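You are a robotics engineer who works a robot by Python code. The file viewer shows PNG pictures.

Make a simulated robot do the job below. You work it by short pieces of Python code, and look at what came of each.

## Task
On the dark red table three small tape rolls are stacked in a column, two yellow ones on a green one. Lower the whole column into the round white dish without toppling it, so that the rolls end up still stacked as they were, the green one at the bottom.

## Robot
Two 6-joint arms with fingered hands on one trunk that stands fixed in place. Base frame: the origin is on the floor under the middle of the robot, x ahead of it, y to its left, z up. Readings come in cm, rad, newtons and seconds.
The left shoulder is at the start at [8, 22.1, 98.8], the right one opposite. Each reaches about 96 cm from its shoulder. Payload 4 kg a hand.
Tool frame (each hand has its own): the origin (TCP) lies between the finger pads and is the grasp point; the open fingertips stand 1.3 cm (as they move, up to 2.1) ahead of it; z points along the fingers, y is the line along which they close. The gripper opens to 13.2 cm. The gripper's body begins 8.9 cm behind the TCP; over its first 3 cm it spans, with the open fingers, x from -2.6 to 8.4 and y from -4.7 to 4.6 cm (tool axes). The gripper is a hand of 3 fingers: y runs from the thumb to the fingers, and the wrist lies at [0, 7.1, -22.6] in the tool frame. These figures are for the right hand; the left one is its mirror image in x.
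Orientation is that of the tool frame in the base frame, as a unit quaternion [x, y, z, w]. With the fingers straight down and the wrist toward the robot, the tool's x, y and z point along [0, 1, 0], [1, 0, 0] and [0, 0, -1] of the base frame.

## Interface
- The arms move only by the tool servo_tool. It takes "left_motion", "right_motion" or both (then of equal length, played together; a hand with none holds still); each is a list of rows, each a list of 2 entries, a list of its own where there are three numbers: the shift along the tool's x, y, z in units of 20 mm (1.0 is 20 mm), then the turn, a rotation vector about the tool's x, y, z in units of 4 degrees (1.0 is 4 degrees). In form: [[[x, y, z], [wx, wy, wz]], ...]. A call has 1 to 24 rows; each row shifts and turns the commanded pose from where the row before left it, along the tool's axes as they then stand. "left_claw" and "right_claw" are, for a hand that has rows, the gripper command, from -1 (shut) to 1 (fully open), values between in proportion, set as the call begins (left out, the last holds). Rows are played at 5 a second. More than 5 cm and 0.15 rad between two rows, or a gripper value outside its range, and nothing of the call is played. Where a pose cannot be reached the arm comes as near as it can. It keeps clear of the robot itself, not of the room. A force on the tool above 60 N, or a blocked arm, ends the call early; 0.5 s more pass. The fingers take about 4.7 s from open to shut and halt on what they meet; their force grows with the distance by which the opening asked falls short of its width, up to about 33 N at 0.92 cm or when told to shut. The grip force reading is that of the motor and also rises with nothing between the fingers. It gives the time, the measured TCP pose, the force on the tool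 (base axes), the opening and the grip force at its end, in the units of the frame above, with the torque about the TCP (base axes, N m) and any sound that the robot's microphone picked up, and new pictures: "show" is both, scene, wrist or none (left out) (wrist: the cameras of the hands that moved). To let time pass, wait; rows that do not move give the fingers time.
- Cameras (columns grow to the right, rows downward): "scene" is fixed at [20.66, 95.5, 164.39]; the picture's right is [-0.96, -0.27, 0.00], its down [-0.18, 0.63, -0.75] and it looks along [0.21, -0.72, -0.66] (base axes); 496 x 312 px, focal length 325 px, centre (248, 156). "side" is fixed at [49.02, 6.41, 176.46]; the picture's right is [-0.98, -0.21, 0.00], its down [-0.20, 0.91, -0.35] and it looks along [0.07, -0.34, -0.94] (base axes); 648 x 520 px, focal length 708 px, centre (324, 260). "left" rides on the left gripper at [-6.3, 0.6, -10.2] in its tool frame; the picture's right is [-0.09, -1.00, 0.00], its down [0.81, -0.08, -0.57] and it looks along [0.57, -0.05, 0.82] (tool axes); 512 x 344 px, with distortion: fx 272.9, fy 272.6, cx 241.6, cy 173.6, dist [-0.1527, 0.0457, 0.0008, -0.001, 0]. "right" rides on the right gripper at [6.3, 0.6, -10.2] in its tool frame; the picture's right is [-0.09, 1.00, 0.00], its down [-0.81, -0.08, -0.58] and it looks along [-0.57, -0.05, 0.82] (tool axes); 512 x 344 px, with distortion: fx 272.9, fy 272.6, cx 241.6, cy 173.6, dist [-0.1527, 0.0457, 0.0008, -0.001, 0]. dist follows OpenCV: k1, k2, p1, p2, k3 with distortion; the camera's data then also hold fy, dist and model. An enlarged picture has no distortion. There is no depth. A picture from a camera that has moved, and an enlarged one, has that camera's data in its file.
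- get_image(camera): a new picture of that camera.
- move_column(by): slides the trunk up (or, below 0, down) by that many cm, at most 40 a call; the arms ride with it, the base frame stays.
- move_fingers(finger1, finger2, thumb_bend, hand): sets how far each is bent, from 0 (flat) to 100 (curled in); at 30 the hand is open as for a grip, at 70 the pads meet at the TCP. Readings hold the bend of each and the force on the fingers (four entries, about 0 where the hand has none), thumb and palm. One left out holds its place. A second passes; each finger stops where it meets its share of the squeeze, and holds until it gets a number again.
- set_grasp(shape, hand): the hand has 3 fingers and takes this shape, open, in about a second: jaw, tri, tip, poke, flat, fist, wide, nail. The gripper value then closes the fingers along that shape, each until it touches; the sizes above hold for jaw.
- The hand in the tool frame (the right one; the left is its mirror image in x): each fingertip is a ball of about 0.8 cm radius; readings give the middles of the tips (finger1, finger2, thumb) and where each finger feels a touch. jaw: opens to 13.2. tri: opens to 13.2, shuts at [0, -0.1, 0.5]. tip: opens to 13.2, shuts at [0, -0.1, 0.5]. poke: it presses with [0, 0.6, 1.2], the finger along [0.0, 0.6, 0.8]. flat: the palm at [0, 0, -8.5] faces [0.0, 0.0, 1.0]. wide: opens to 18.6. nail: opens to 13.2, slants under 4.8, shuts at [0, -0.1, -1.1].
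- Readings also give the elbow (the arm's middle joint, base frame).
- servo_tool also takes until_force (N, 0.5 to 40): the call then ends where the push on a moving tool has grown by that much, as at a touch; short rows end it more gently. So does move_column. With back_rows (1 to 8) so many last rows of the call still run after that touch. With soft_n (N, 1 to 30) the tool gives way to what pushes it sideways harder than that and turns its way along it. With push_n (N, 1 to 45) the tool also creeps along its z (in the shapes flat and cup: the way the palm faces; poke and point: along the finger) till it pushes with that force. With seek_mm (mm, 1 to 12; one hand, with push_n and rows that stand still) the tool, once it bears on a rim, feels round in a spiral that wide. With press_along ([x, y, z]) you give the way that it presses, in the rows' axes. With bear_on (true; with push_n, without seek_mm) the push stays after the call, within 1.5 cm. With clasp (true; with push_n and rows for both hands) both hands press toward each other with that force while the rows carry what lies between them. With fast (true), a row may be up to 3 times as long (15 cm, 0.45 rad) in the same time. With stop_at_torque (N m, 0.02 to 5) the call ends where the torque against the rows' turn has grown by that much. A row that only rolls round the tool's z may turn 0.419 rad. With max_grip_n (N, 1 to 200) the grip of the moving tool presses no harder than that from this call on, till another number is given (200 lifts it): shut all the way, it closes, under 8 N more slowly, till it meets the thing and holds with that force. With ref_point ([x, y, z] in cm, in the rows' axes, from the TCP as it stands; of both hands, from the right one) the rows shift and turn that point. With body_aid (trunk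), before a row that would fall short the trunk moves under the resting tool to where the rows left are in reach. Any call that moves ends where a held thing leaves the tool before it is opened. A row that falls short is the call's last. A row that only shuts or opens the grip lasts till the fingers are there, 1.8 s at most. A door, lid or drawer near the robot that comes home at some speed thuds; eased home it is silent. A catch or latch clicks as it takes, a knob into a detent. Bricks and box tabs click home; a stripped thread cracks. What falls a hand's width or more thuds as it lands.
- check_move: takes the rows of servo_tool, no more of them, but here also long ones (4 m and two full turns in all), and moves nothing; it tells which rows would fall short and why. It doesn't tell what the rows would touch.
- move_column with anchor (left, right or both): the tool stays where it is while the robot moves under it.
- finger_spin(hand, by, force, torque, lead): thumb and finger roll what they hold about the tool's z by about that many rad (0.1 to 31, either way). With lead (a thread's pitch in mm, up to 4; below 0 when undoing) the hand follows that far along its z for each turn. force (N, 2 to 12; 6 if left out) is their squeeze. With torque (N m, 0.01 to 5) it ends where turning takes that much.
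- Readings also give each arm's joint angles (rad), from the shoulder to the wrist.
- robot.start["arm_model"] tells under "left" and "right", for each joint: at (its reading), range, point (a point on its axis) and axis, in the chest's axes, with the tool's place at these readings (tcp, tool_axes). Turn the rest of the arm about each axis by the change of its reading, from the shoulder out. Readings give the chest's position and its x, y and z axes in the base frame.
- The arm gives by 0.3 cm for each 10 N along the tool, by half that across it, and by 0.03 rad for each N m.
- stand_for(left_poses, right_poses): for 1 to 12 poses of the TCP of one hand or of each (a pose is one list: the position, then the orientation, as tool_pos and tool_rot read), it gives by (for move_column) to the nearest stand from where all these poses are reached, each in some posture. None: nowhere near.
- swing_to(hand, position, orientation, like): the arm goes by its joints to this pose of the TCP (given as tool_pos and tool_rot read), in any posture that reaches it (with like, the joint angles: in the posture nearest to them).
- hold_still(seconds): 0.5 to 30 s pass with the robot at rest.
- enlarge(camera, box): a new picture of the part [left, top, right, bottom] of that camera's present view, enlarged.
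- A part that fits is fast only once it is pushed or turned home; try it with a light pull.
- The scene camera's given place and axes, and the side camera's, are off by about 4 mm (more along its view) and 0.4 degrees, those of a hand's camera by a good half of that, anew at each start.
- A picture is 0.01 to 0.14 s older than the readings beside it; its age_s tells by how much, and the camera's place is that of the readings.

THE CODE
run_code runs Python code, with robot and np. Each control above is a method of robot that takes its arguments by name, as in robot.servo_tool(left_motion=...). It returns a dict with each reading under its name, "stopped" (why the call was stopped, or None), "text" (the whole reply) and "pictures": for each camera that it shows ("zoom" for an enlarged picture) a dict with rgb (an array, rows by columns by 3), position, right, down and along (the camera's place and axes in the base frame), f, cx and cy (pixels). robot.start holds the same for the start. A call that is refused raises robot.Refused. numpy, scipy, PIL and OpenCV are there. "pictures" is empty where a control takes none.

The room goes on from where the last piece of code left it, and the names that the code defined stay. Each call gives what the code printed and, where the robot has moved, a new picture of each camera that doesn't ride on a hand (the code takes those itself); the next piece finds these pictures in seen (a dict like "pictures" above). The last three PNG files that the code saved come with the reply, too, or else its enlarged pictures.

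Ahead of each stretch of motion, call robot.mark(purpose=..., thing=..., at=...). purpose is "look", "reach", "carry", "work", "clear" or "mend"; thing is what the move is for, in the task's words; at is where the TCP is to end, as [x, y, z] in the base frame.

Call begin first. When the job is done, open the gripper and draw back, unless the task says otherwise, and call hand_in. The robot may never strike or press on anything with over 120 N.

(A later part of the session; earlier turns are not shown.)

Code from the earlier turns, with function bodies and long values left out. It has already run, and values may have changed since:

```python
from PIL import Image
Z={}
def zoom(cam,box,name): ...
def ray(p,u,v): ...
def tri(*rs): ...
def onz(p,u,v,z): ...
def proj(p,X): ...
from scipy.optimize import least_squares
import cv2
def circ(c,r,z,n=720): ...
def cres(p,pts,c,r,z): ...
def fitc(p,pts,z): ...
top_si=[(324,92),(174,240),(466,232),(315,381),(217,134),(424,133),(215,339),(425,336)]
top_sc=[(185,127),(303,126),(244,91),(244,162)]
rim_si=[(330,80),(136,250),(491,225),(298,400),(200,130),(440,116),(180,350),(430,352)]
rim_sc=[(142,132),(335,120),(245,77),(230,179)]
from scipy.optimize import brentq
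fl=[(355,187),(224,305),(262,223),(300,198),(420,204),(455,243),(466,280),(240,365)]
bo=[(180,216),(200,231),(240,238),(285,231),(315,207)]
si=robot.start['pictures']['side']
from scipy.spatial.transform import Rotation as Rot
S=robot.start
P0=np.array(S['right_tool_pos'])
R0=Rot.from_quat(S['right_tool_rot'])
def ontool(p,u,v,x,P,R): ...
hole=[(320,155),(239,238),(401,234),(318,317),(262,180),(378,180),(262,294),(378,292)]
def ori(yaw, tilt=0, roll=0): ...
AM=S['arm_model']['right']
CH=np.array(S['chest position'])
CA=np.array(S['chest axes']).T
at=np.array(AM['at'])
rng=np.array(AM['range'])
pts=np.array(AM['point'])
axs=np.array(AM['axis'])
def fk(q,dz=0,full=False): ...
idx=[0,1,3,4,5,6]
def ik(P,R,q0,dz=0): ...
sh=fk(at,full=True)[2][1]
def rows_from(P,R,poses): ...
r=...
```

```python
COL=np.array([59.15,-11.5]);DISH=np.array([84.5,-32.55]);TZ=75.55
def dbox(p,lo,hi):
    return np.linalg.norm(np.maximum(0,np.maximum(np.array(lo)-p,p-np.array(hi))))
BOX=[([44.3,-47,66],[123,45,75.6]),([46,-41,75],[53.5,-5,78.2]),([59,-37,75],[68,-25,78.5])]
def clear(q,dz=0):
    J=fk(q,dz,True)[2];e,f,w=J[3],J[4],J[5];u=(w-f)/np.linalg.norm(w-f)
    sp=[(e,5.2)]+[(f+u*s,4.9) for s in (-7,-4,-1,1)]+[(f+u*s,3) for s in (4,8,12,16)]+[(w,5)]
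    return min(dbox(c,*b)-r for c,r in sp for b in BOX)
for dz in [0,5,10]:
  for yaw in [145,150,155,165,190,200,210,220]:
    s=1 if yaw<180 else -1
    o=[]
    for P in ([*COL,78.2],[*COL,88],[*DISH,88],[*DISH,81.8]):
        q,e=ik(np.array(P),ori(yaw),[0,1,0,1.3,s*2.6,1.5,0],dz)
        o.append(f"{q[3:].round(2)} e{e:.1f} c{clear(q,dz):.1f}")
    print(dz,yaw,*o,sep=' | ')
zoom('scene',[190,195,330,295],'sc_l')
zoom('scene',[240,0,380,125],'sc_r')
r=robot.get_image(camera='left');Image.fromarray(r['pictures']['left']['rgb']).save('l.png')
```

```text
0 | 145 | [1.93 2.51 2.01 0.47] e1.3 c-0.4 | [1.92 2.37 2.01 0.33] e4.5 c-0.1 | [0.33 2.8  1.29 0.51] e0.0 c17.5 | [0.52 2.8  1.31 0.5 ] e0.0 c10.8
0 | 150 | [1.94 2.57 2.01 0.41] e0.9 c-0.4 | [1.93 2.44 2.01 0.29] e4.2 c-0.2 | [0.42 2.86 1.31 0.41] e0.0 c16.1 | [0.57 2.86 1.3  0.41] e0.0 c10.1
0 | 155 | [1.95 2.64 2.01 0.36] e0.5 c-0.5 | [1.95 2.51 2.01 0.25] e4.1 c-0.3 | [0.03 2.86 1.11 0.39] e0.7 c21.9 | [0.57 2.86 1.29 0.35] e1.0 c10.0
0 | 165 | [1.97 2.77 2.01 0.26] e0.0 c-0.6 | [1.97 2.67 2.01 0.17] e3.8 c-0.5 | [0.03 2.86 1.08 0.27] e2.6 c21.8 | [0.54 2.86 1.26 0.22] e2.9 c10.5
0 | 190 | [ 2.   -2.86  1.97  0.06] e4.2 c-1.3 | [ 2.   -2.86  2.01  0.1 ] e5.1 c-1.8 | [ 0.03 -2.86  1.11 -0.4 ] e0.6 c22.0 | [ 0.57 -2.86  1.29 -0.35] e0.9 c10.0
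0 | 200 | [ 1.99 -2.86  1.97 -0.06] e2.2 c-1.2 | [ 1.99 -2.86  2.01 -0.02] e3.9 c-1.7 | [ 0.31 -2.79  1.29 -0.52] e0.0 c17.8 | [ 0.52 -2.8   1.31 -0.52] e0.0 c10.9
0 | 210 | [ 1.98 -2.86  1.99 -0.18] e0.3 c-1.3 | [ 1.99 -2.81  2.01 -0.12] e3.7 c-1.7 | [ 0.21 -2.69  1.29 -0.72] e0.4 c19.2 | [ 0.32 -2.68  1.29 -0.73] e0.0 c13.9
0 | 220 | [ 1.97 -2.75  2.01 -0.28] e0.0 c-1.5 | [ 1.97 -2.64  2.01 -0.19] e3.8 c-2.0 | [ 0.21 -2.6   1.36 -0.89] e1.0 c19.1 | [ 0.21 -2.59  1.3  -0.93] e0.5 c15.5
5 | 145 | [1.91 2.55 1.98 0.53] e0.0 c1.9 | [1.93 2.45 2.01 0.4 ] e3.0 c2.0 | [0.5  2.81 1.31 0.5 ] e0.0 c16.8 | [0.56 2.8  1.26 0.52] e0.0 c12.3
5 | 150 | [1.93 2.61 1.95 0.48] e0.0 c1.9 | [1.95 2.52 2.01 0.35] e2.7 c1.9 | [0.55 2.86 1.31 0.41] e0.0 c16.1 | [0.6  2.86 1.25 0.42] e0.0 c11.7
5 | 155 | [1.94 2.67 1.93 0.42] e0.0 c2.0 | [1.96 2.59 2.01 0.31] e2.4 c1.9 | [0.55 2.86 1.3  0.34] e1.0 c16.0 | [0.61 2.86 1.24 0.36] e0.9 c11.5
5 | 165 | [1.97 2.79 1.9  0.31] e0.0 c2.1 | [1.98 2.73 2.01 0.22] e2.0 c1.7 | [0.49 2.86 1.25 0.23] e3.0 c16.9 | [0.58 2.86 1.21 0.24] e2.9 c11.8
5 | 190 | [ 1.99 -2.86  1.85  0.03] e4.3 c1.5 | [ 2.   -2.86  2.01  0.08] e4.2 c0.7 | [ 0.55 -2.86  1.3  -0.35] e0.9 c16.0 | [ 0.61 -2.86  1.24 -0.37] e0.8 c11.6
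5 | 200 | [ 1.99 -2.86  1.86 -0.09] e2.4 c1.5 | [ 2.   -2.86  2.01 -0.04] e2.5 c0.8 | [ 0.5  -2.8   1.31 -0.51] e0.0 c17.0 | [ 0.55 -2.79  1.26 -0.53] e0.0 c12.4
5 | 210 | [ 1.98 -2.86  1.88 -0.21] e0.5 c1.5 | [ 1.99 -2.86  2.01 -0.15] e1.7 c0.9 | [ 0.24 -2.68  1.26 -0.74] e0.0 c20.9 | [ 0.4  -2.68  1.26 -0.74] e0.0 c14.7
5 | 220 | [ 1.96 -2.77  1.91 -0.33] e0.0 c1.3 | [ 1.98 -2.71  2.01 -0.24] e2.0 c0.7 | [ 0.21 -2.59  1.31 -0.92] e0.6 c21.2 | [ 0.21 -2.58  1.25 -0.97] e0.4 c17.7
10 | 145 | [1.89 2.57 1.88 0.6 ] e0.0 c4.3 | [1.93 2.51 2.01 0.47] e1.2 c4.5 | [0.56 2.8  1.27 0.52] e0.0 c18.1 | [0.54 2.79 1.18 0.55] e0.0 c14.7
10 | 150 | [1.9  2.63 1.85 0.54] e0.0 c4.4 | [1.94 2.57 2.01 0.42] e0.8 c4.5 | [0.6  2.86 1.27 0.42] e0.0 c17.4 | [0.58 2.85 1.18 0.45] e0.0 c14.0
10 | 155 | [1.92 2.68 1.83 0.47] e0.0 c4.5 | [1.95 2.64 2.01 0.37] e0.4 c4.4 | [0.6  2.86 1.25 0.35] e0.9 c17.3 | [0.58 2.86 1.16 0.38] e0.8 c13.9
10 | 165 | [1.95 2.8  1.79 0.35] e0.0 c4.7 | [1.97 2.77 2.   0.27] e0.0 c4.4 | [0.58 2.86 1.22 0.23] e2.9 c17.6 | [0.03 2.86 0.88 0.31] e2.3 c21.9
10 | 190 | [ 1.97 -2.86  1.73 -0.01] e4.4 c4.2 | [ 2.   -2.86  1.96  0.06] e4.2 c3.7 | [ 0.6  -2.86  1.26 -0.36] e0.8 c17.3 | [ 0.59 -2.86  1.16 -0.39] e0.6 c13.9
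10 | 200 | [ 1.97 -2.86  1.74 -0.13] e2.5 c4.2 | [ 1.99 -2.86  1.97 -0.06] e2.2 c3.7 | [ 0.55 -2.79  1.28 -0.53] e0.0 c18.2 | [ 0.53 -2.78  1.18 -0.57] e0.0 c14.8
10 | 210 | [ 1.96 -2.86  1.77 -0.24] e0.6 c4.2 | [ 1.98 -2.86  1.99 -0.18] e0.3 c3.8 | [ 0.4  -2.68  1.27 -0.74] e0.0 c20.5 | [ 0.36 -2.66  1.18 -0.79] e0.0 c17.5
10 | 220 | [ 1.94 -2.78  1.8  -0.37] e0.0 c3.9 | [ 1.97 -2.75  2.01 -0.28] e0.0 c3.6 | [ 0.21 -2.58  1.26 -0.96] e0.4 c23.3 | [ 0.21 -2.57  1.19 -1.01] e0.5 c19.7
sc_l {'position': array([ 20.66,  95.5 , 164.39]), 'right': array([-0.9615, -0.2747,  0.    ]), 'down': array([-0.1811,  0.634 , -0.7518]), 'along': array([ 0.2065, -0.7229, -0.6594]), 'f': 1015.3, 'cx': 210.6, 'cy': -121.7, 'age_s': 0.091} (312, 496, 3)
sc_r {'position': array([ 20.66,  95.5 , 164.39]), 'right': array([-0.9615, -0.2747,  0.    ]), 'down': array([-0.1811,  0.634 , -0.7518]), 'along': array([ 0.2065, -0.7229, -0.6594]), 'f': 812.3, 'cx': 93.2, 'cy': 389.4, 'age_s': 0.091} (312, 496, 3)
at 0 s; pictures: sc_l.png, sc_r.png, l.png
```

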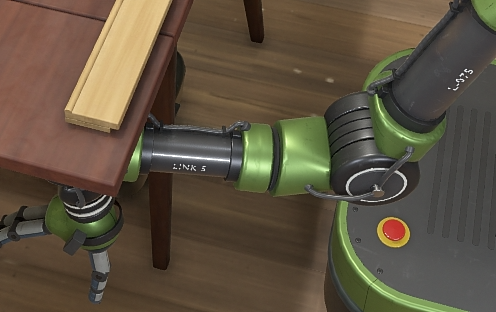

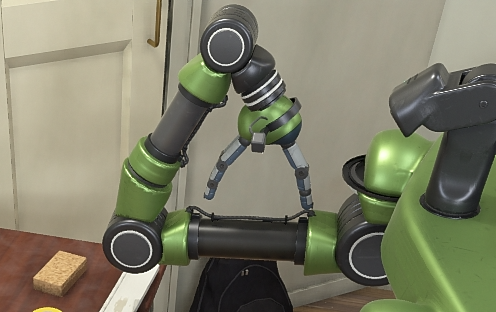

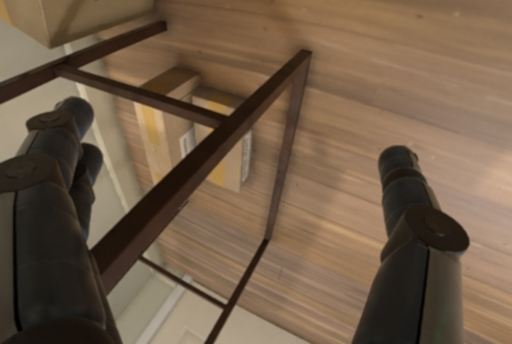

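```python
def mk(side):
    A=S['arm_model'][side];at=np.array(A['at']);pts=np.array(A['point']);axs=np.array(A['axis'])
    def fk_(q,dz=0):
        R=np.eye(3);t=np.zeros(3);J=[]
        for i in range(7):
            J.append(CH+[0,0,dz]+CA@(R@pts[i]+t))
            if i==2: continue
            Ri=Rot.from_rotvec(axs[i]/np.linalg.norm(axs[i])*(q[i]-at[i])).as_matrix()
            t=R@(pts[i]-Ri@pts[i])+t;R=R@Ri
        return CH+[0,0,dz]+CA@(R@A['tcp']+t),Rot.from_matrix(CA@R@np.array(A['tool_axes']).T),np.array(J)
    def ik_(P,R,dz):
        def f(x):
            q=np.zeros(7);q[idx]=x;p,r,_=fk_(q,dz);return np.r_[p-P,20*(r*R.inv()).as_rotvec()]
        s=least_squares(f,at[idx],bounds=(rng[idx,0],rng[idx,1]));q=np.zeros(7);q[idx]=s.x;return q,np.linalg.norm(s.fun)
    return fk_,ik_
fkl,ikl=mk('left')
PL=np.array(S['left_tool_pos']);RL=Rot.from_quat(S['left_tool_rot'])
for dz,dl in [(0,0),(0,7),(12,0),(12,7),(15,7),(15,9)]:
    q,e=ikl(PL-[0,0,dl],RL,dz);J=fkl(q,dz)[2];f,w=J[4],J[5];u=(w-f)/np.linalg.norm(w-f)
    sp=[(f+u*s,4.9) for s in (-7,-4,-1,1)]+[(f+u*s,4.3) for s in (4,8,12,14,16,20)]+[(w,4.5)]
    print(dz,dl,q.round(2),round(e,2),J[3].round(1),round(min(dbox(c,[44.3,-47,72.5],[123,45,75.6])-r for c,r in sp),1))
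for dz in [12,15]:
  for (y1,y2,t,ro) in [(135,142,0,-5),(140,140,0,-6),(140,145,-1,-4),(130,140,-1,-7)]:
    print(dz,y1,y2,t,ro)
    for P,y in (([*COL,78.2],y1),([*COL,86],y1),([*DISH,86],y2),([*DISH,81.8],y2)):
        R=ori(y,t,ro);q,e=ik(np.array(P),R,[0,1,0,1.3,2.6,1.5,0],dz)
        print(f"    {q.round(2)} e{e:.1f} c{clear(q,dz):.1f} d{np.linalg.norm(fk(q,dz,True)[2][5]-sh-[0,0,dz]):.1f}")
for uv in [(553,519),(647,192)]: print([onz(Z['si_col'],*uv,z).round(2) for z in (75.6,77,78)])
print(tri(ray(Z['sc_col'],327,264),ray(si,315,427)))
```

```text
0 0 [ 0.3   0.26  0.    1.48 -0.23 -1.92 -0.3 ] 0.0 [20.7 26.  63.5] 2.3
0 7 [ 0.3   0.27  0.    1.27 -0.22 -1.71 -0.25] 0.0 [21.  26.1 63.6] 9.2
12 0 [ 0.3   0.3   0.    1.07 -0.21 -1.55 -0.21] 0.0 [22.2 26.5 76.2] 0.5
12 7 [ 0.3   0.44  0.    0.62 -0.22 -1.25 -0.15] 0.0 [26.7 27.9 78.6] 3.0
15 7 [ 0.3   0.61  0.    0.21 -0.25 -1.   -0.08] 0.64 [31.4 29.4 85.2] -0.6
15 9 [ 0.3   0.58  0.    0.21 -0.26 -0.94 -0.08] 2.0 [30.7 29.2 84.6] 0.8
12 135 142 0 -5
    [-0.31  0.47  0.    1.9   2.54  1.87  0.8 ] e0.0 c5.6 d48.0
    [-0.31  0.61  0.    1.94  2.5   2.01  0.68] e0.2 c5.9 d46.9
    [0.11 1.22 0.   0.67 2.84 1.25 0.58] e0.0 c15.9 d70.2
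    [0.11 1.17 0.   0.64 2.83 1.18 0.61] e0.0 c13.9 d70.5
12 140 140 0 -6
    [-0.29  0.45  0.    1.93  2.61  1.83  0.74] e0.0 c5.8 d47.3
    [-0.29  0.6   0.    1.96  2.57  1.99  0.64] e0.0 c6.0 d46.2
    [0.11 1.21 0.   0.69 2.83 1.26 0.62] e0.0 c15.6 d70.0
    [0.11 1.16 0.   0.66 2.82 1.19 0.65] e0.0 c13.6 d70.3
12 140 145 -1 -4
    [-0.31  0.46  0.    1.91  2.57  1.83  0.72] e0.0 c5.7 d47.7
    [-0.31  0.6   0.    1.95  2.53  1.99  0.61] e0.0 c6.0 d46.7
    [0.11 1.2  0.   0.7  2.85 1.24 0.53] e0.0 c15.4 d69.9
    [0.11 1.16 0.   0.67 2.84 1.17 0.55] e0.0 c13.4 d70.2
12 130 140 -1 -7
    [-0.32  0.45  0.    1.91  2.5   1.88  0.88] e0.0 c5.8 d47.7
    [-0.32  0.59  0.    1.95  2.45  2.01  0.75] e0.3 c6.2 d46.5
    [0.11 1.18 0.   0.75 2.84 1.27 0.62] e0.0 c14.6 d69.5
    [0.11 1.13 0.   0.72 2.83 1.19 0.64] e0.0 c12.6 d69.8
15 135 142 0 -5
    [-0.31  0.42  0.    1.87  2.55  1.81  0.84] e0.0 c7.2 d48.7
    [-0.31  0.55  0.    1.93  2.52  1.96  0.73] e0.0 c7.9 d47.2
    [0.11 1.18 0.   0.65 2.84 1.2  0.6 ] e0.0 c17.4 d70.4
    [0.11 1.15 0.   0.59 2.82 1.12 0.63] e0.0 c15.9 d70.8
15 140 140 0 -6
    [-0.29  0.4   0.    1.9   2.61  1.76  0.78] e0.0 c7.5 d48.0
    [-0.29  0.54  0.    1.95  2.59  1.93  0.68] e0.0 c8.0 d46.5
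    [0.11 1.17 0.   0.67 2.83 1.21 0.64] e0.0 c17.1 d70.2
    [0.11 1.14 0.   0.61 2.82 1.13 0.67] e0.0 c15.6 d70.7
15 140 145 -1 -4
    [-0.31  0.41  0.    1.88  2.58  1.77  0.77] e0.0 c7.4 d48.5
    [-0.31  0.54  0.    1.94  2.55  1.93  0.66] e0.0 c7.9 d46.9
    [0.11 1.17 0.   0.68 2.85 1.19 0.54] e0.0 c16.9 d70.1
    [0.11 1.14 0.   0.63 2.84 1.11 0.57] e0.0 c15.3 d70.6
15 130 140 -1 -7
    [-0.32  0.41  0.    1.88  2.51  1.82  0.92] e0.0 c7.4 d48.4
    [-0.32  0.54  0.    1.94  2.47  1.97  0.8 ] e0.0 c8.0 d46.9
    [0.11 1.14 0.   0.73 2.83 1.22 0.64] e0.0 c16.1 d69.7
    [0.11 1.11 0.   0.68 2.82 1.13 0.67] e0.0 c14.5 d70.1
[array([53.33, -7.64, 75.6 ]), array([53.27, -7.44, 77.  ]), array([53.22, -7.3 , 78.  ])]
[array([ 52.84, -15.08,  75.6 ]), array([ 52.78, -14.78,  77.  ]), array([ 52.74, -14.56,  78.  ])]
(array([53.05639794, -5.6600978 , 77.90515783]), [np.float64(0.15842097681319206), np.float64(0.15842097681318837)])
at 0 s; pictures: none, as the robot has not moved
```

```python
def lclear(q,dz):
    J=fkl(q,dz)[2];f,w=J[4],J[5];u=(w-f)/np.linalg.norm(w-f)
    sp=[(f+u*s,4.9) for s in (-7,-4,-1,1)]+[(f+u*s,4.3) for s in (4,8,12,14,16,20)]+[(w,4.5)]
    return round(min(dbox(c,[44.3,-47,72.5],[123,45,75.6])-r for c,r in sp),1)
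for d in ([-18,0,-3],[-17,0,-6],[-19,0,-6],[-14,0,-10]):
    print(d)
    for s in (.2,.4,.6,.8,1):
        q,e=ikl(PL+np.array(d)*s,RL,0);print('  ',q.round(2),round(e,2),fkl(q)[2][[3,5]].round(0).tolist(),lclear(q,0),lclear(q,12),lclear(q,16))
    print(robot.check_move(left_motion=rows_from(PL,RL,[(PL+np.array(d)*s,RL) for s in np.linspace(.1,1,10)]))['text'])
```

```text
[-18, 0, -3]
   [ 0.32  0.16  0.    1.59 -0.23 -1.92 -0.32] 0.0 [[17.0, 25.0, 62.0], [50.0, 36.0, 65.0]] 2.9 -3.4 -0.0
   [ 0.35  0.07  0.    1.69 -0.24 -1.92 -0.35] 0.0 [[14.0, 24.0, 62.0], [46.0, 36.0, 64.0]] 3.5 -3.6 0.1
   [ 0.38 -0.02  0.    1.78 -0.24 -1.91 -0.39] 0.0 [[11.0, 23.0, 61.0], [43.0, 36.0, 64.0]] 4.3 -2.9 0.1
   [ 0.42 -0.11  0.    1.85 -0.25 -1.89 -0.42] 0.0 [[8.0, 22.0, 61.0], [39.0, 36.0, 63.0]] 6.1 0.7 1.8
   [ 0.47 -0.19  0.    1.92 -0.25 -1.85 -0.46] 0.0 [[5.0, 21.0, 61.0], [36.0, 36.0, 63.0]] 8.7 4.3 4.8
every row is in reach
left fingertips at the last pose, as now bent (base frame): [[46.2, 38.7, 42.5], [46.1, 41.0, 42.9], [32.8, 40.4, 36.1]]
[-17, 0, -6]
   [ 0.32  0.17  0.    1.57 -0.23 -1.91 -0.32] 0.0 [[18.0, 25.0, 62.0], [50.0, 36.0, 64.0]] 3.5 -4.0 -0.5
   [ 0.35  0.08  0.    1.65 -0.23 -1.89 -0.34] 0.0 [[14.0, 24.0, 62.0], [47.0, 36.0, 63.0]] 4.7 -4.5 -1.1
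   [ 0.38 -0.01  0.    1.71 -0.24 -1.86 -0.37] 0.0 [[11.0, 23.0, 61.0], [43.0, 36.0, 62.0]] 6.0 -3.5 -1.8
   [ 0.41 -0.09  0.    1.76 -0.24 -1.82 -0.39] 0.0 [[8.0, 22.0, 61.0], [40.0, 36.0, 61.0]] 7.9 -0.1 0.0
   [ 0.46 -0.17  0.    1.81 -0.24 -1.78 -0.43] 0.0 [[6.0, 21.0, 61.0], [37.0, 36.0, 60.0]] 10.5 3.3 3.3
every row is in reach
left fingertips at the last pose, as now bent (base frame): [[47.1, 38.7, 39.5], [47.0, 41.1, 39.9], [33.8, 40.5, 33.1]]
[-19, 0, -6]
   [ 0.32  0.16  0.    1.58 -0.23 -1.91 -0.32] 0.0 [[17.0, 25.0, 62.0], [50.0, 36.0, 64.0]] 3.5 -4.0 -0.4
   [ 0.35  0.06  0.    1.67 -0.23 -1.89 -0.35] 0.0 [[14.0, 24.0, 62.0], [46.0, 36.0, 63.0]] 4.7 -4.5 -0.8
   [ 0.39 -0.04  0.    1.74 -0.24 -1.86 -0.38] 0.0 [[10.0, 23.0, 61.0], [42.0, 36.0, 62.0]] 6.1 -2.3 -1.2
   [ 0.43 -0.13  0.    1.8  -0.24 -1.82 -0.41] 0.0 [[7.0, 22.0, 61.0], [38.0, 36.0, 61.0]] 8.6 1.5 1.6
   [ 0.48 -0.22  0.    1.85 -0.25 -1.76 -0.46] 0.0 [[4.0, 20.0, 61.0], [35.0, 36.0, 60.0]] 11.6 5.3 5.3
every row is in reach
left fingertips at the last pose, as now bent (base frame): [[45.1, 38.7, 39.5], [45.0, 41.1, 39.9], [31.7, 40.5, 33.1]]
[-14, 0, -10]
   [ 0.32  0.18  0.    1.53 -0.23 -1.88 -0.31] 0.0 [[18.0, 25.0, 63.0], [51.0, 36.0, 64.0]] 4.3 -4.4 -1.2
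   [ 0.34  0.11  0.    1.56 -0.23 -1.84 -0.32] 0.0 [[15.0, 25.0, 62.0], [48.0, 36.0, 62.0]] 6.3 -4.5 -2.6
   [ 0.36  0.04  0.    1.59 -0.23 -1.79 -0.33] 0.0 [[13.0, 24.0, 61.0], [45.0, 36.0, 60.0]] 8.3 -3.7 -4.4
   [ 0.39 -0.03  0.    1.6  -0.23 -1.73 -0.35] 0.0 [[11.0, 23.0, 61.0], [42.0, 36.0, 58.0]] 10.4 -1.1 -2.5
   [ 0.42 -0.09  0.    1.61 -0.23 -1.67 -0.36] 0.0 [[8.0, 22.0, 61.0], [40.0, 36.0, 56.0]] 13.0 2.3 0.3
every row is in reach
left fingertips at the last pose, as now bent (base frame): [[50.2, 38.7, 35.5], [50.1, 41.0, 35.9], [36.8, 40.4, 29.0]]
at 0 s; pictures: scene, side
```

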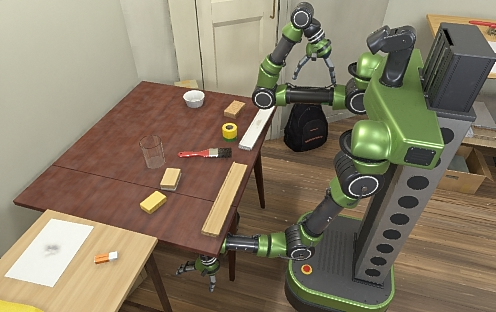

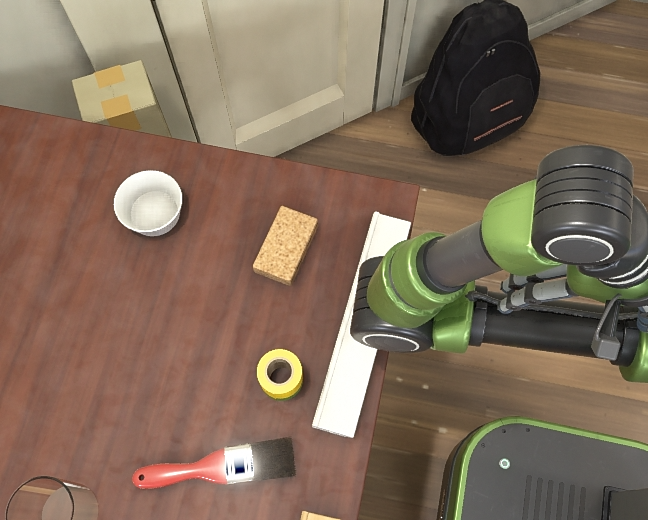

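```python
def ease(n):
    s=np.arange(1,n+1)/n;return s*s*(3-2*s)
d=np.array([-19,0,-3.])
robot.mark(purpose='clear',thing='dark red table (left arm out from under it, so the trunk can rise)',at=(PL+d).tolist())
r=robot.servo_tool(left_motion=rows_from(PL,RL,[(PL+d*s,RL) for s in ease(10)]))
print(r['text'])
```

```text
time_s: 2.5
left_tool_pos: [38.42, 40.14, 39.73]
left_tool_rot: [0.686, 0.685, 0.224, 0.104]
left_ft_force: [0.1, 0.2, 0.0]
left_moment: [-0.01, -0.02, 0.02]
left_grip_width: 13.2
left_gripper_force: 0.0
left_shape: jaw
left_bend: [30.0, 30.0, 30.0]
left_finger forces: [0.0, 0.0, 0.1, 0.1, 0.0, 0.0]
left_fingertips: [[-1.21, 7.39, 0.54], [1.22, 7.42, 0.46], [-0.03, -7.52, 0.43]]
left_joint angles: [0.489, -0.22, 0.0, 1.943, -0.251, -1.848, -0.485]
left_elbow: [4.29, 19.99, 61.39]
right_tool_pos: [26.84, -20.76, 103.71]
right_tool_rot: [0.707, 0.707, 0.0, 0.0]
right_ft_force: [0.4, -0.6, 0.7]
right_moment: [0.01, 0.01, 0.02]
right_grip_width: 13.22
right_gripper_force: 0.1
right_shape: jaw
right_bend: [30.0, 30.0, 30.0]
right_finger forces: [0.0, 0.0, 0.1, 0.0, 0.0, 0.0]
right_fingertips: [[1.22, 7.41, 0.51], [-1.18, 7.4, 0.45], [0.0, -7.53, 0.44]]
right_joint angles: [-0.049, 1.34, 0.0, 2.255, -0.035, 1.991, 0.024]
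right_elbow: [45.42, -20.24, 93.72]
left joints allow a turn about the tool's z of: [1.222, -2.618]
trunk travel left (down, up): [-24.0, 60.0]
chest position: [0.13, 0.02, 98.73]
chest axes: [[1.0, 0.0, -0.002], [0.0, 1.0, -0.0002], [0.002, 0.0002, 1.0]]
at 2 s; pictures: scene, side
```

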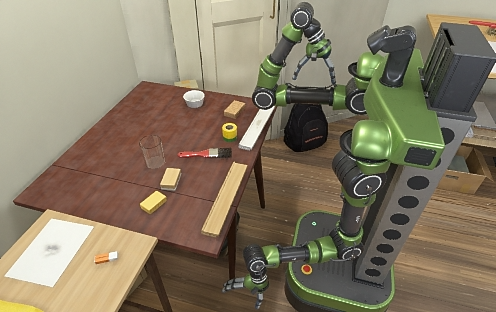

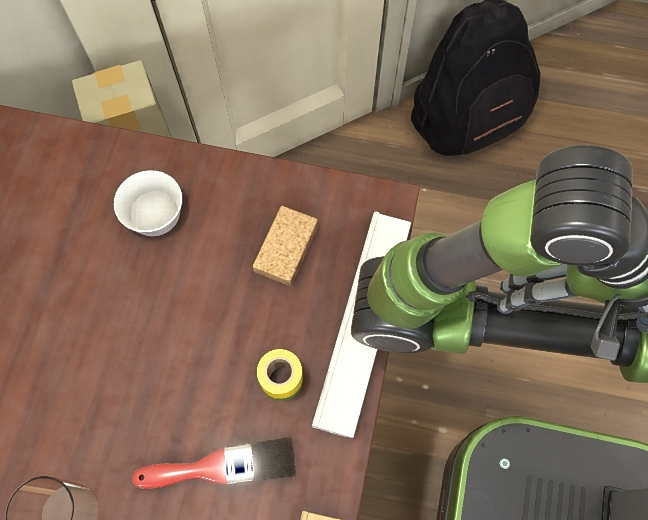

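```python
robot.mark(purpose='reach',thing='column of tape rolls',at=[26.84,-20.76,116.7])
r=robot.move_column(by=13);DZ=13
def show(r):
    for k in ['stopped','time_s','right_tool_pos','right_tool_rot','right_ft_force','right_moment','right_grip_width','right_gripper_force','right_bend','right_finger forces','right_fingertips','right_joint angles','right_elbow','chest position','left_ft_force']: print(k,r.get(k))
    for l in r['text'].split('\n'):
        if any(w in l for w in ('touch','sound','heard','short','feel')): print(l)
def pose(r): return np.array(r['right_tool_pos']),Rot.from_quat(r['right_tool_rot'])
show(r)
P,R=pose(r);q0=np.array(r['right_joint angles'])
RG=ori(135,-0.3,-6.5);RD=ori(138,-0.3,-6.5)
PRE=np.array([*COL,85.5])
q1,e=ik(PRE,RG,[0,1,0,1.3,2.6,1.5,0],DZ);print(q1,e)
path=[]
for s in np.linspace(0,1,23)[1:]:
    q=q0+(q1-q0)*s;q[5]-=0.06*np.sin(np.pi*s)
    p,rr=fk(q,DZ);path.append((p,rr));print(p.round(1),round(clear(q,DZ),1))
rows=rows_from(P,R,path)
print(max(np.linalg.norm(x[0])*2 for x in rows),max(np.radians(np.linalg.norm(x[1])*4) for x in rows))
print(robot.check_move(right_motion=rows)['text'])
print(robot.check_move(right_motion=rows_from(P,R,path[1::2]+[([*COL,78.2],RG),([*COL,85.5],RG),([72,-22,86],RG),([*DISH,86],RD),([*DISH,81.6],RD),([*(DISH+[.5,0]),81.6],RD)]))['text'])
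```

```text
stopped None
time_s 4.5
right_tool_pos [26.82, -20.73, 116.6]
right_tool_rot [0.707, 0.707, 0.0, 0.0]
right_ft_force [0.1, -0.3, -0.2]
right_moment [0.02, 0.0, 0.0]
right_grip_width 13.22
right_gripper_force 0.1
right_bend [30.0, 30.0, 30.0]
right_finger forces [0.0, 0.0, 0.0, 0.0, 0.0, 0.0]
right_fingertips [[1.22, 7.41, 0.51], [-1.18, 7.4, 0.45], [0.0, -7.53, 0.44]]
right_joint angles [-0.049, 1.337, 0.0, 2.258, -0.035, 1.99, 0.024]
right_elbow [45.42, -20.23, 106.94]
chest position [0.2, 0.12, 111.9]
left_ft_force [0.5, -0.1, 0.3]
[-0.30267424  0.56920427  0.          1.95226588  2.52250504  1.97949424
  0.7174116 ] 3.183941358846086e-10
[ 27.  -22.7 116.4] 22.1
[ 27.6 -24.7 116.2] 20.8
[ 28.5 -26.5 116.1] 19.6
[ 29.9 -28.3 115.9] 18.3
[ 31.5 -29.8 115.8] 17.1
[ 33.4 -31.2 115.6] 15.9
[ 35.7 -32.2 115.2] 14.8
[ 38.1 -33.  114.7] 13.7
[ 40.7 -33.4 113.9] 12.7
[ 43.4 -33.5 112.9] 11.7
[ 46.1 -33.2 111.7] 10.8
[ 48.8 -32.6 110.2] 10.1
[ 51.3 -31.5 108.4] 9.4
[ 53.7 -30.2 106.4] 9.0
[ 55.8 -28.5 104.2] 8.6
[ 57.5 -26.6 101.7] 8.2
[ 58.9 -24.4  99.1] 7.4
[ 59.8 -22.   96.4] 6.8
[ 60.4 -19.5  93.7] 6.5
[ 60.4 -16.8  90.9] 6.3
[ 60.  -14.2  88.1] 6.4
[ 59.2 -11.5  85.5] 6.7
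3.8519575908461903 0.1292504340895827
every row is in reach
right fingertips at the last pose, as now bent (base frame): [[53.1, -7.1, 85.0], [54.8, -5.5, 85.2], [64.5, -16.9, 85.3]]
every row is in reach
right fingertips at the last pose, as now bent (base frame): [[78.7, -28.5, 81.1], [80.3, -26.8, 81.4], [90.6, -37.6, 81.4]]
at 5 s; pictures: scene, side
```

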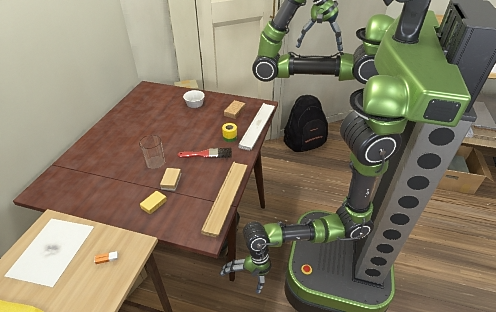

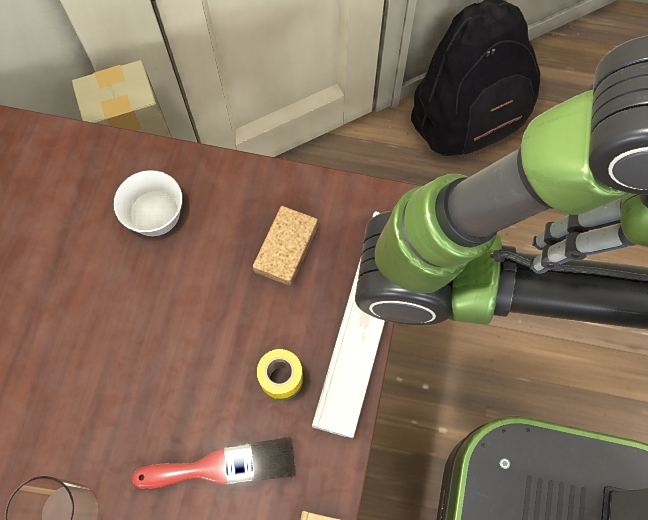

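```python
w=np.ones(24);w[[0,-1]]=.35;w[[1,-2]]=.7;ss=np.cumsum(w)/w.sum()
off=P-fk(q0,DZ)[0]
path=[]
for s in ss:
    q=q0+(q1-q0)*s;q[5]-=0.06*np.sin(np.pi*s)
    p,rr=fk(q,DZ);path.append((p+off*(1-s),rr))
rows=rows_from(P,R,path)
robot.mark(purpose='reach',thing='column of tape rolls',at=PRE.tolist())
r=robot.servo_tool(right_motion=rows,right_claw=0.24,show='wrist');show(r)
W1=r['pictures']['right'];Image.fromarray(W1['rgb']).save('w.png')
print({k:v for k,v in W1.items() if k!='rgb'})
zoom('scene',[190,85,270,145],'sc_g')
Image.fromarray(Z['sc_g']['rgb']).resize((992,624),Image.BICUBIC).save('sc_g.png')
```

```text
stopped None
time_s 10.3
right_tool_pos [59.26, -11.58, 85.75]
right_tool_rot [-0.38, 0.923, 0.017, 0.051]
right_ft_force [-0.5, -1.1, -0.7]
right_moment [-0.03, 0.03, 0.03]
right_grip_width 8.19
right_gripper_force 0.0
right_bend [45.0, 45.0, 45.0]
right_finger forces [0.0, 0.0, 0.1, 0.0, 0.0, 0.1]
right_fingertips [[1.14, 4.81, 0.55], [-1.14, 4.79, 0.57], [0.04, -4.96, 0.46]]
right_joint angles [-0.305, 0.576, 0.0, 1.955, 2.513, 1.988, 0.71]
right_elbow [30.4, -15.19, 82.41]
chest position [0.22, 0.16, 111.88]
left_ft_force [0.8, -0.8, -0.1]
{'position': array([ 53.56, -16.22,  95.18]), 'right': array([-0.6363,  0.7714,  0.0025]), 'down': array([0.5806, 0.4768, 0.66  ]), 'along': array([ 0.5079,  0.4215, -0.7513]), 'f': 272.9, 'cx': 241.6, 'cy': 173.6, 'fy': 272.6, 'dist': array([-0.1527,  0.0457,  0.0008, -0.001 ,  0.    ]), 'model': 'radial', 'age_s': 0.104}
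sc_g {'position': array([ 20.66,  95.5 , 164.39]), 'right': array([-0.9615, -0.2747,  0.    ]), 'down': array([-0.1811,  0.634 , -0.7518]), 'along': array([ 0.2065, -0.7229, -0.6594]), 'f': 1692.2, 'cx': 341.6, 'cy': 369.2, 'age_s': 0.085} (312, 496, 3)
at 10 s; pictures: scene, side, w.png, sc_g.png
```

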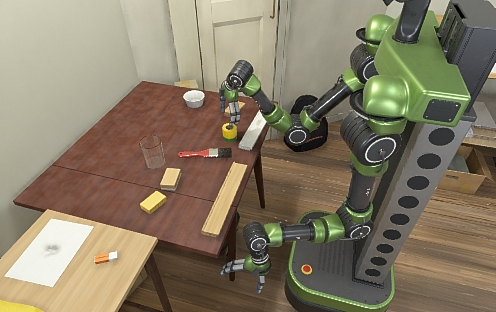

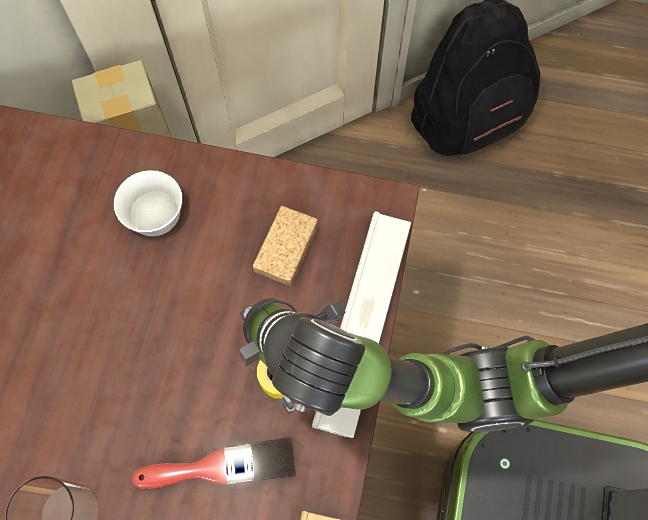

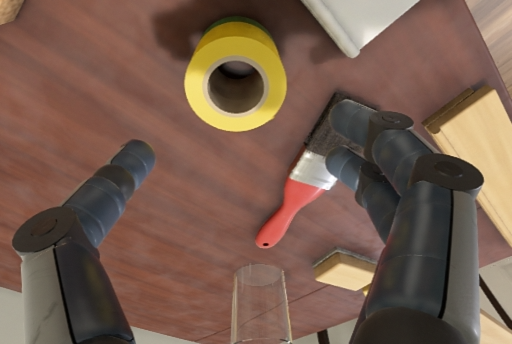

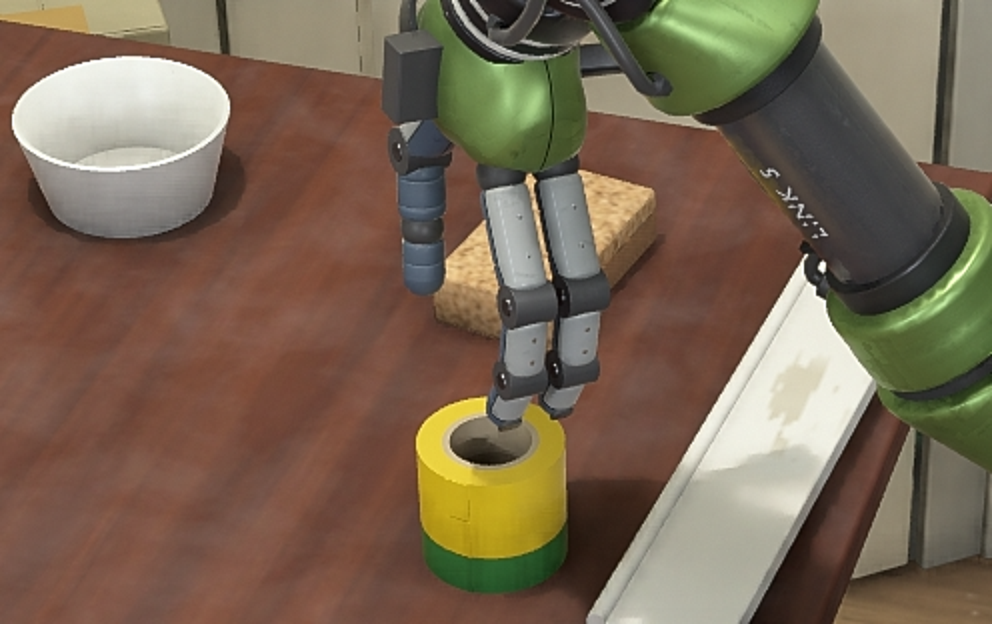

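```python
zoom('right',[150,5,330,140],'w_col')
zoom('right',[310,80,500,220],'w_f')
zoom('right',[0,125,190,265],'w_t')
P,R=pose(r)
tips=P+R.apply(r['right_fingertips']);print(tips)
print(proj(Z['sc_g'],tips)*2)
print(proj(Z['w_f'],tips),proj(Z['w_t'],tips))
```

```text
w_col {'position': array([ 53.56, -16.22,  95.18]), 'right': array([-0.6363,  0.7714,  0.0025]), 'down': array([0.5806, 0.4768, 0.66  ]), 'along': array([ 0.5079,  0.4215, -0.7513]), 'f': 634.6, 'cx': 259.4, 'cy': 424.0, 'age_s': 0.104} (346, 512, 3)
w_f {'position': array([ 53.56, -16.22,  95.18]), 'right': array([-0.6363,  0.7714,  0.0025]), 'down': array([0.5806, 0.4768, 0.66  ]), 'along': array([ 0.5079,  0.4215, -0.7513]), 'f': 590.0, 'cx': -138.7, 'cy': 232.2, 'age_s': 0.104} (346, 512, 3)
w_t {'position': array([ 53.56, -16.22,  95.18]), 'right': array([-0.6363,  0.7714,  0.0025]), 'down': array([0.5806, 0.4768, 0.66  ]), 'along': array([ 0.5079,  0.4215, -0.7513]), 'f': 599.1, 'cx': 611.0, 'cy': 119.9, 'age_s': 0.104} (346, 512, 3)
[[ 55.11503036  -8.9227218   85.04551493]
 [ 56.73988293  -7.3388579   85.27007957]
 [ 62.75983009 -15.09928444  85.32499837]]
[[571.7363627  417.50792528]
 [520.47891459 428.88389181]
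 [440.45812973 298.38981515]]
[[  98.45443428  113.6532045 ]
 [  82.61260107  211.01333486]
 [-374.43455929  202.64966305]] [[ 8.51812240e+02 -4.75229124e-01]
 [ 8.35726067e+02  9.83865575e+01]
 [ 3.71629535e+02  8.98938867e+01]]
at 10 s; pictures: w_col.png, w_f.png, w_t.png
```

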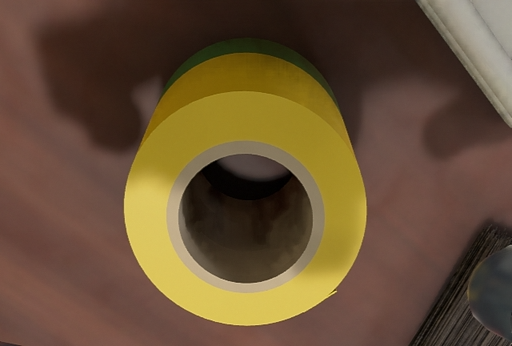

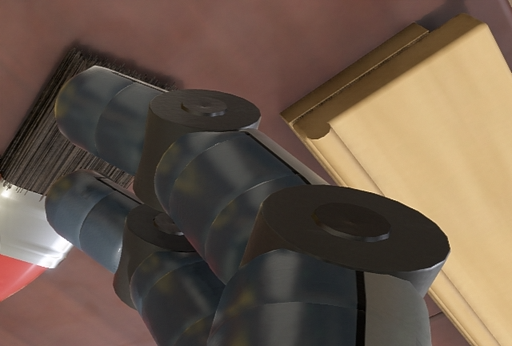

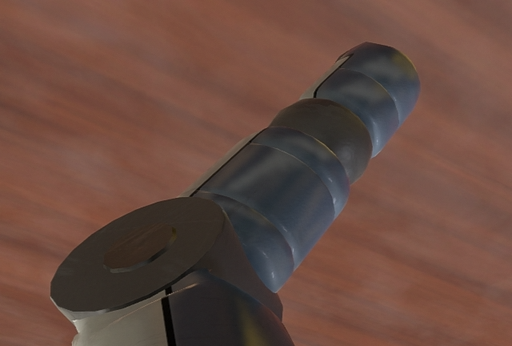

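```python
top_w=[(247,91),(124,208),(367,210),(246,326),(160,125),(333,127),(159,290),(329,294)]
for z in [81,81.2,81.4,81.6]:
    c,e=fitc(Z['w_col'],top_w,z)
    print(z,c.round(2),round(e,2),[round(brentq(lambda zz:cres(Z['w_col'],[uv],c[:2],c[2],zz)[0],70,81),2) for uv in [(248,38),(248,53)]])
print(tri(ray(Z['w_col'],245.6,220),ray(Z['si_col'],320,236),ray(Z['sc_col'],244,125)))
for n,(k,u,v,x) in dict(f2=('w_f',204,108,2.05),f1=('w_f',352,226,2.2),t2=('w_t',318,150,0),t1=('w_t',139,254,1.1)).items():
    print(n,ontool(Z[k],u,v,x,P,R).round(2))
```

```text
81 [ 58.55 -12.47   2.8 ] 0.02 [75.69, 77.5]
81.2 [ 58.48 -12.52   2.76] 0.01 [75.97, 77.75]
81.4 [ 58.41 -12.57   2.72] 0.01 [76.24, 78.0]
81.6 [ 58.34 -12.63   2.68] 0.01 [76.52, 78.25]
(array([ 59.21755562, -12.02935368,  80.51031991]), [np.float64(0.6085765603962104), np.float64(0.36794540445122126), np.float64(0.5956764282857823)])
f2 [ 2.05  5.66 -1.47]
f1 [ 2.2   5.57 -4.94]
t2 [ 0.   -5.33 -1.49]
t1 [ 1.1  -5.8  -4.96]
at 10 s; pictures: none, as the robot has not moved
```

```python
zoom('scene',[213,103,253,131],'sc_t')
zoom('side',[245,360,325,425],'si_t')
for n in ['sc_t','si_t']:
    im=cv2.resize(Z[n]['rgb'],None,fx=2,fy=2,interpolation=cv2.INTER_CUBIC)
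    for t,uv in zip(tips,proj(Z[n],tips)):
        rad=.8*Z[n]['f']/((t-Z[n]['position'])@Z[n]['along'])
        cv2.circle(im,tuple(int(x) for x in uv*2),int(rad*2),(255,0,0),1)
    Image.fromarray(im).save(n+'.png');print(proj(Z[n],tips)*2)
ims=[]
for n in ['w_t','w_f']:
    im=Z[n]['rgb'].copy()
    for t in tips:
        d=t-Z[n]['position'];a=np.cross(d,[0,0,1]);a/=np.linalg.norm(a);b=np.cross(d,a);b/=np.linalg.norm(b)
        th=np.linspace(0,6.3,60)[:,None]
        cv2.polylines(im,[proj(Z[n],t+.8*(a*np.cos(th)+b*np.sin(th))).astype(np.int32)],False,(255,0,0),1)
    ims.append(im)
Image.fromarray(np.hstack(ims)).save('wt.png')
```

```text
sc_t {'position': array([ 20.66,  95.5 , 164.39]), 'right': array([-0.9615, -0.2747,  0.    ]), 'down': array([-0.1811,  0.634 , -0.7518]), 'along': array([ 0.2065, -0.7229, -0.6594]), 'f': 3626.2, 'cx': 415.1, 'cy': 590.6, 'age_s': 0.085} (312, 496, 3)
si_t {'position': array([ 49.02,   6.41, 176.46]), 'right': array([-0.9773, -0.2117,  0.    ]), 'down': array([-0.1981,  0.9148, -0.3519]), 'along': array([ 0.0745, -0.3439, -0.936 ]), 'f': 5661.1, 'cx': 636.0, 'cy': -800.0, 'age_s': 0.106} (520, 648, 3)
[[591.3455847  493.56328959]
 [481.50646502 517.94074487]
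 [310.03065242 238.30617403]]
[[ 935.80576485  500.32820824]
 [ 693.25710225  645.89917665]
 [ 199.92655359 -431.59275453]]
at 10 s; pictures: sc_t.png, si_t.png, wt.png
```

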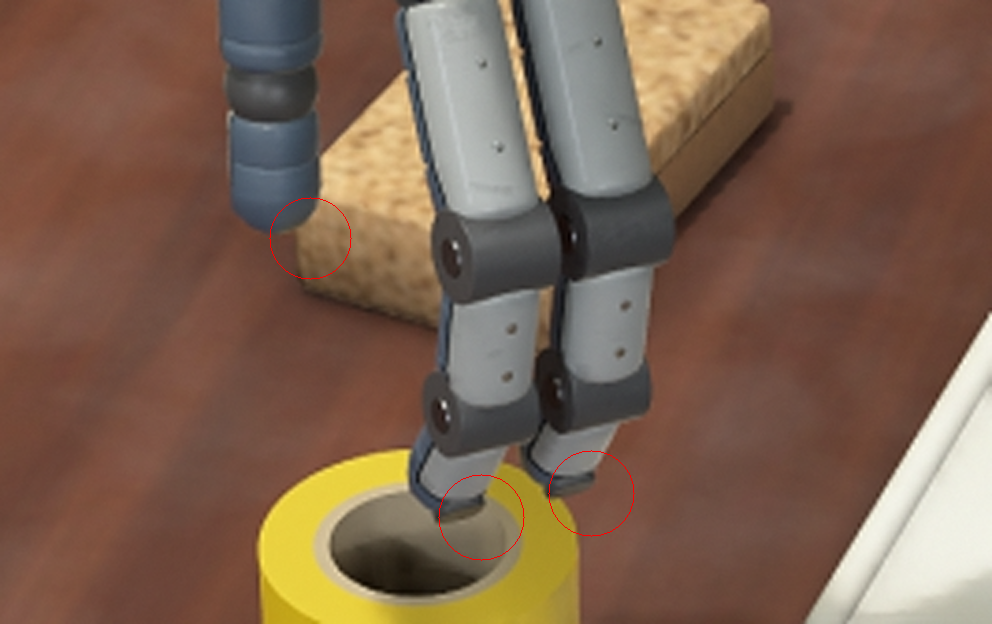

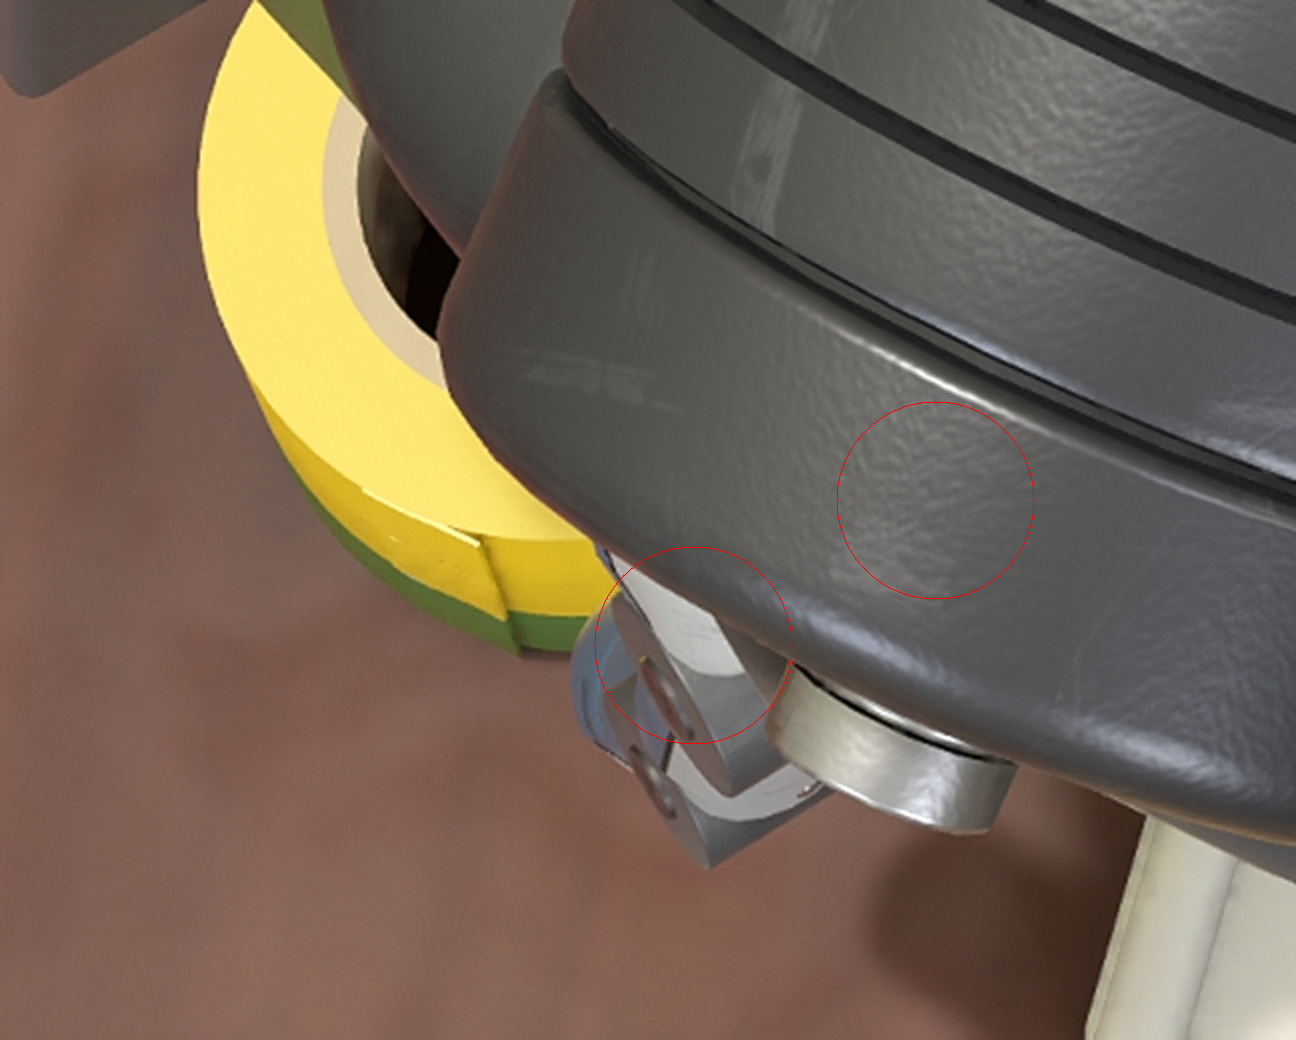

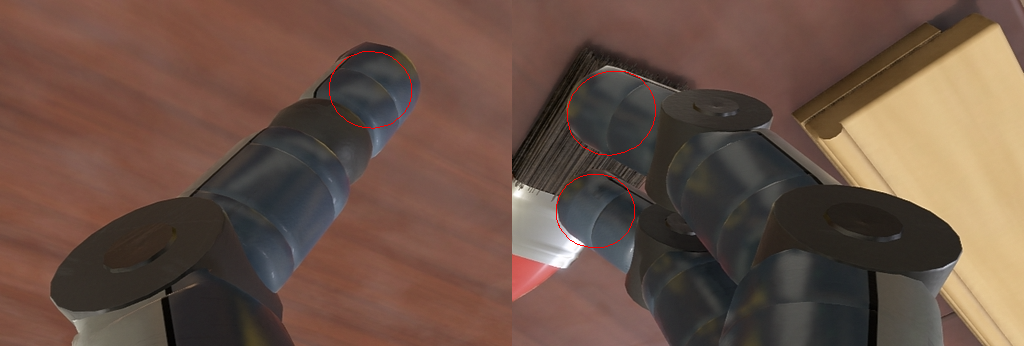

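```python
def adj(p,x):
    Rr=Rot.from_rotvec(np.radians(x[3:6]));q=dict(p)
    q['position']=p['position']+x[:3]
    for k in('right','down','along'):q[k]=Rr.apply(p[k])
    return q
tips1=tips.copy()
tips0=P0+R0.apply(S['right_fingertips'])
def res(x):
    a,b,w=x[0:6],x[6:12],x[12:18];c=x[18:20];rc,zt,h=x[20:23];d=x[23:25];rr,zr,rf,zf,rb=x[25:30]
    o=[*(a[:3]/.4),*(a[3:]/.4),*(b[:3]/.4),*(b[3:]/.4),*(w[:3]/.08),*(w[3:]/.2)]
    A=lambda n:adj(Z[n],a);B=lambda n:adj(Z[n],b);Wc=adj(Z['w_col'],w)
    o+=list((proj(A('sc_t'),tips1)*2-[[561,447],[449,470],[274,188]]).ravel()/4)
    o+=list((proj(A('sc_f'),tips0[[0,2]])*2-[[198,481],[764,534]]).ravel()/6)
    o+=list((proj(B('si_t'),tips1[1])*2-[668,670]).ravel()/12)
    e=cres(Wc,top_w,c,rc,zt+3*h)+cres(Wc,[(248,38)],c,rc,zt)+cres(Wc,[(248,53)],c,rc,zt+h)
    o+=list(np.array(e)/.03)
    e=cres(B('si_col'),top_si,c,rc,zt+3*h)+cres(B('si_col'),[(330,428)],c,rc,zt)+cres(B('si_col'),[(326,413)],c,rc,zt+h)
    e+=cres(B('si_dish'),rim_si,d,rr,zr)+cres(B('si_dish'),fl,d,rf,zf)
    o+=list(np.array(e)/.04)
    e=cres(A('sc_col'),top_sc,c,rc,zt+3*h)+cres(A('sc_col'),[(246,248)],c,rc,zt)+cres(A('sc_col'),[(246,220)],c,rc,zt+h)
    e+=cres(A('sc_dish'),rim_sc,d,rr,zr)+cres(A('sc_dish'),bo,d,rb,zt)
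    o+=list(np.array(e)/.06)
    return np.array(o)
s=least_squares(res,np.r_[np.zeros(18),59,-12,3.1,74,1.9,85,-33,5.1,79.5,3.7,74.5,3.9]);X=s.x
print(X[:18].round(2).reshape(3,6));print('col',X[18:23].round(2),'dish',X[23:].round(2),np.abs(s.fun).max())
print(np.sqrt(np.diag(np.linalg.inv(s.jac.T@s.jac)))[18:].round(2))
print([onz(adj(Z['si_col'],X[6:12]),*uv,76.5).round(2) for uv in [(553,519),(647,192)]])
```

```text
[[ 0.02 -0.19  0.28  0.45  0.34 -0.16]
 [ 0.09  0.22 -0.03 -0.29  0.16 -0.02]
 [ 0.01 -0.05  0.09 -0.01 -0.06 -0.03]]
col [ 59.1  -12.14   3.1   73.82   1.94] dish [ 84.94 -33.7    5.19  78.47   3.7   74.36   3.92] 2.329992687075655
[0.05 0.07 0.01 0.09 0.02 0.12 0.15 0.02 0.1  0.02 0.13 0.06]
[array([53.1 , -7.81, 76.5 ]), array([ 52.61, -15.19,  76.5 ])]
at 10 s; pictures: none, as the robot has not moved
```

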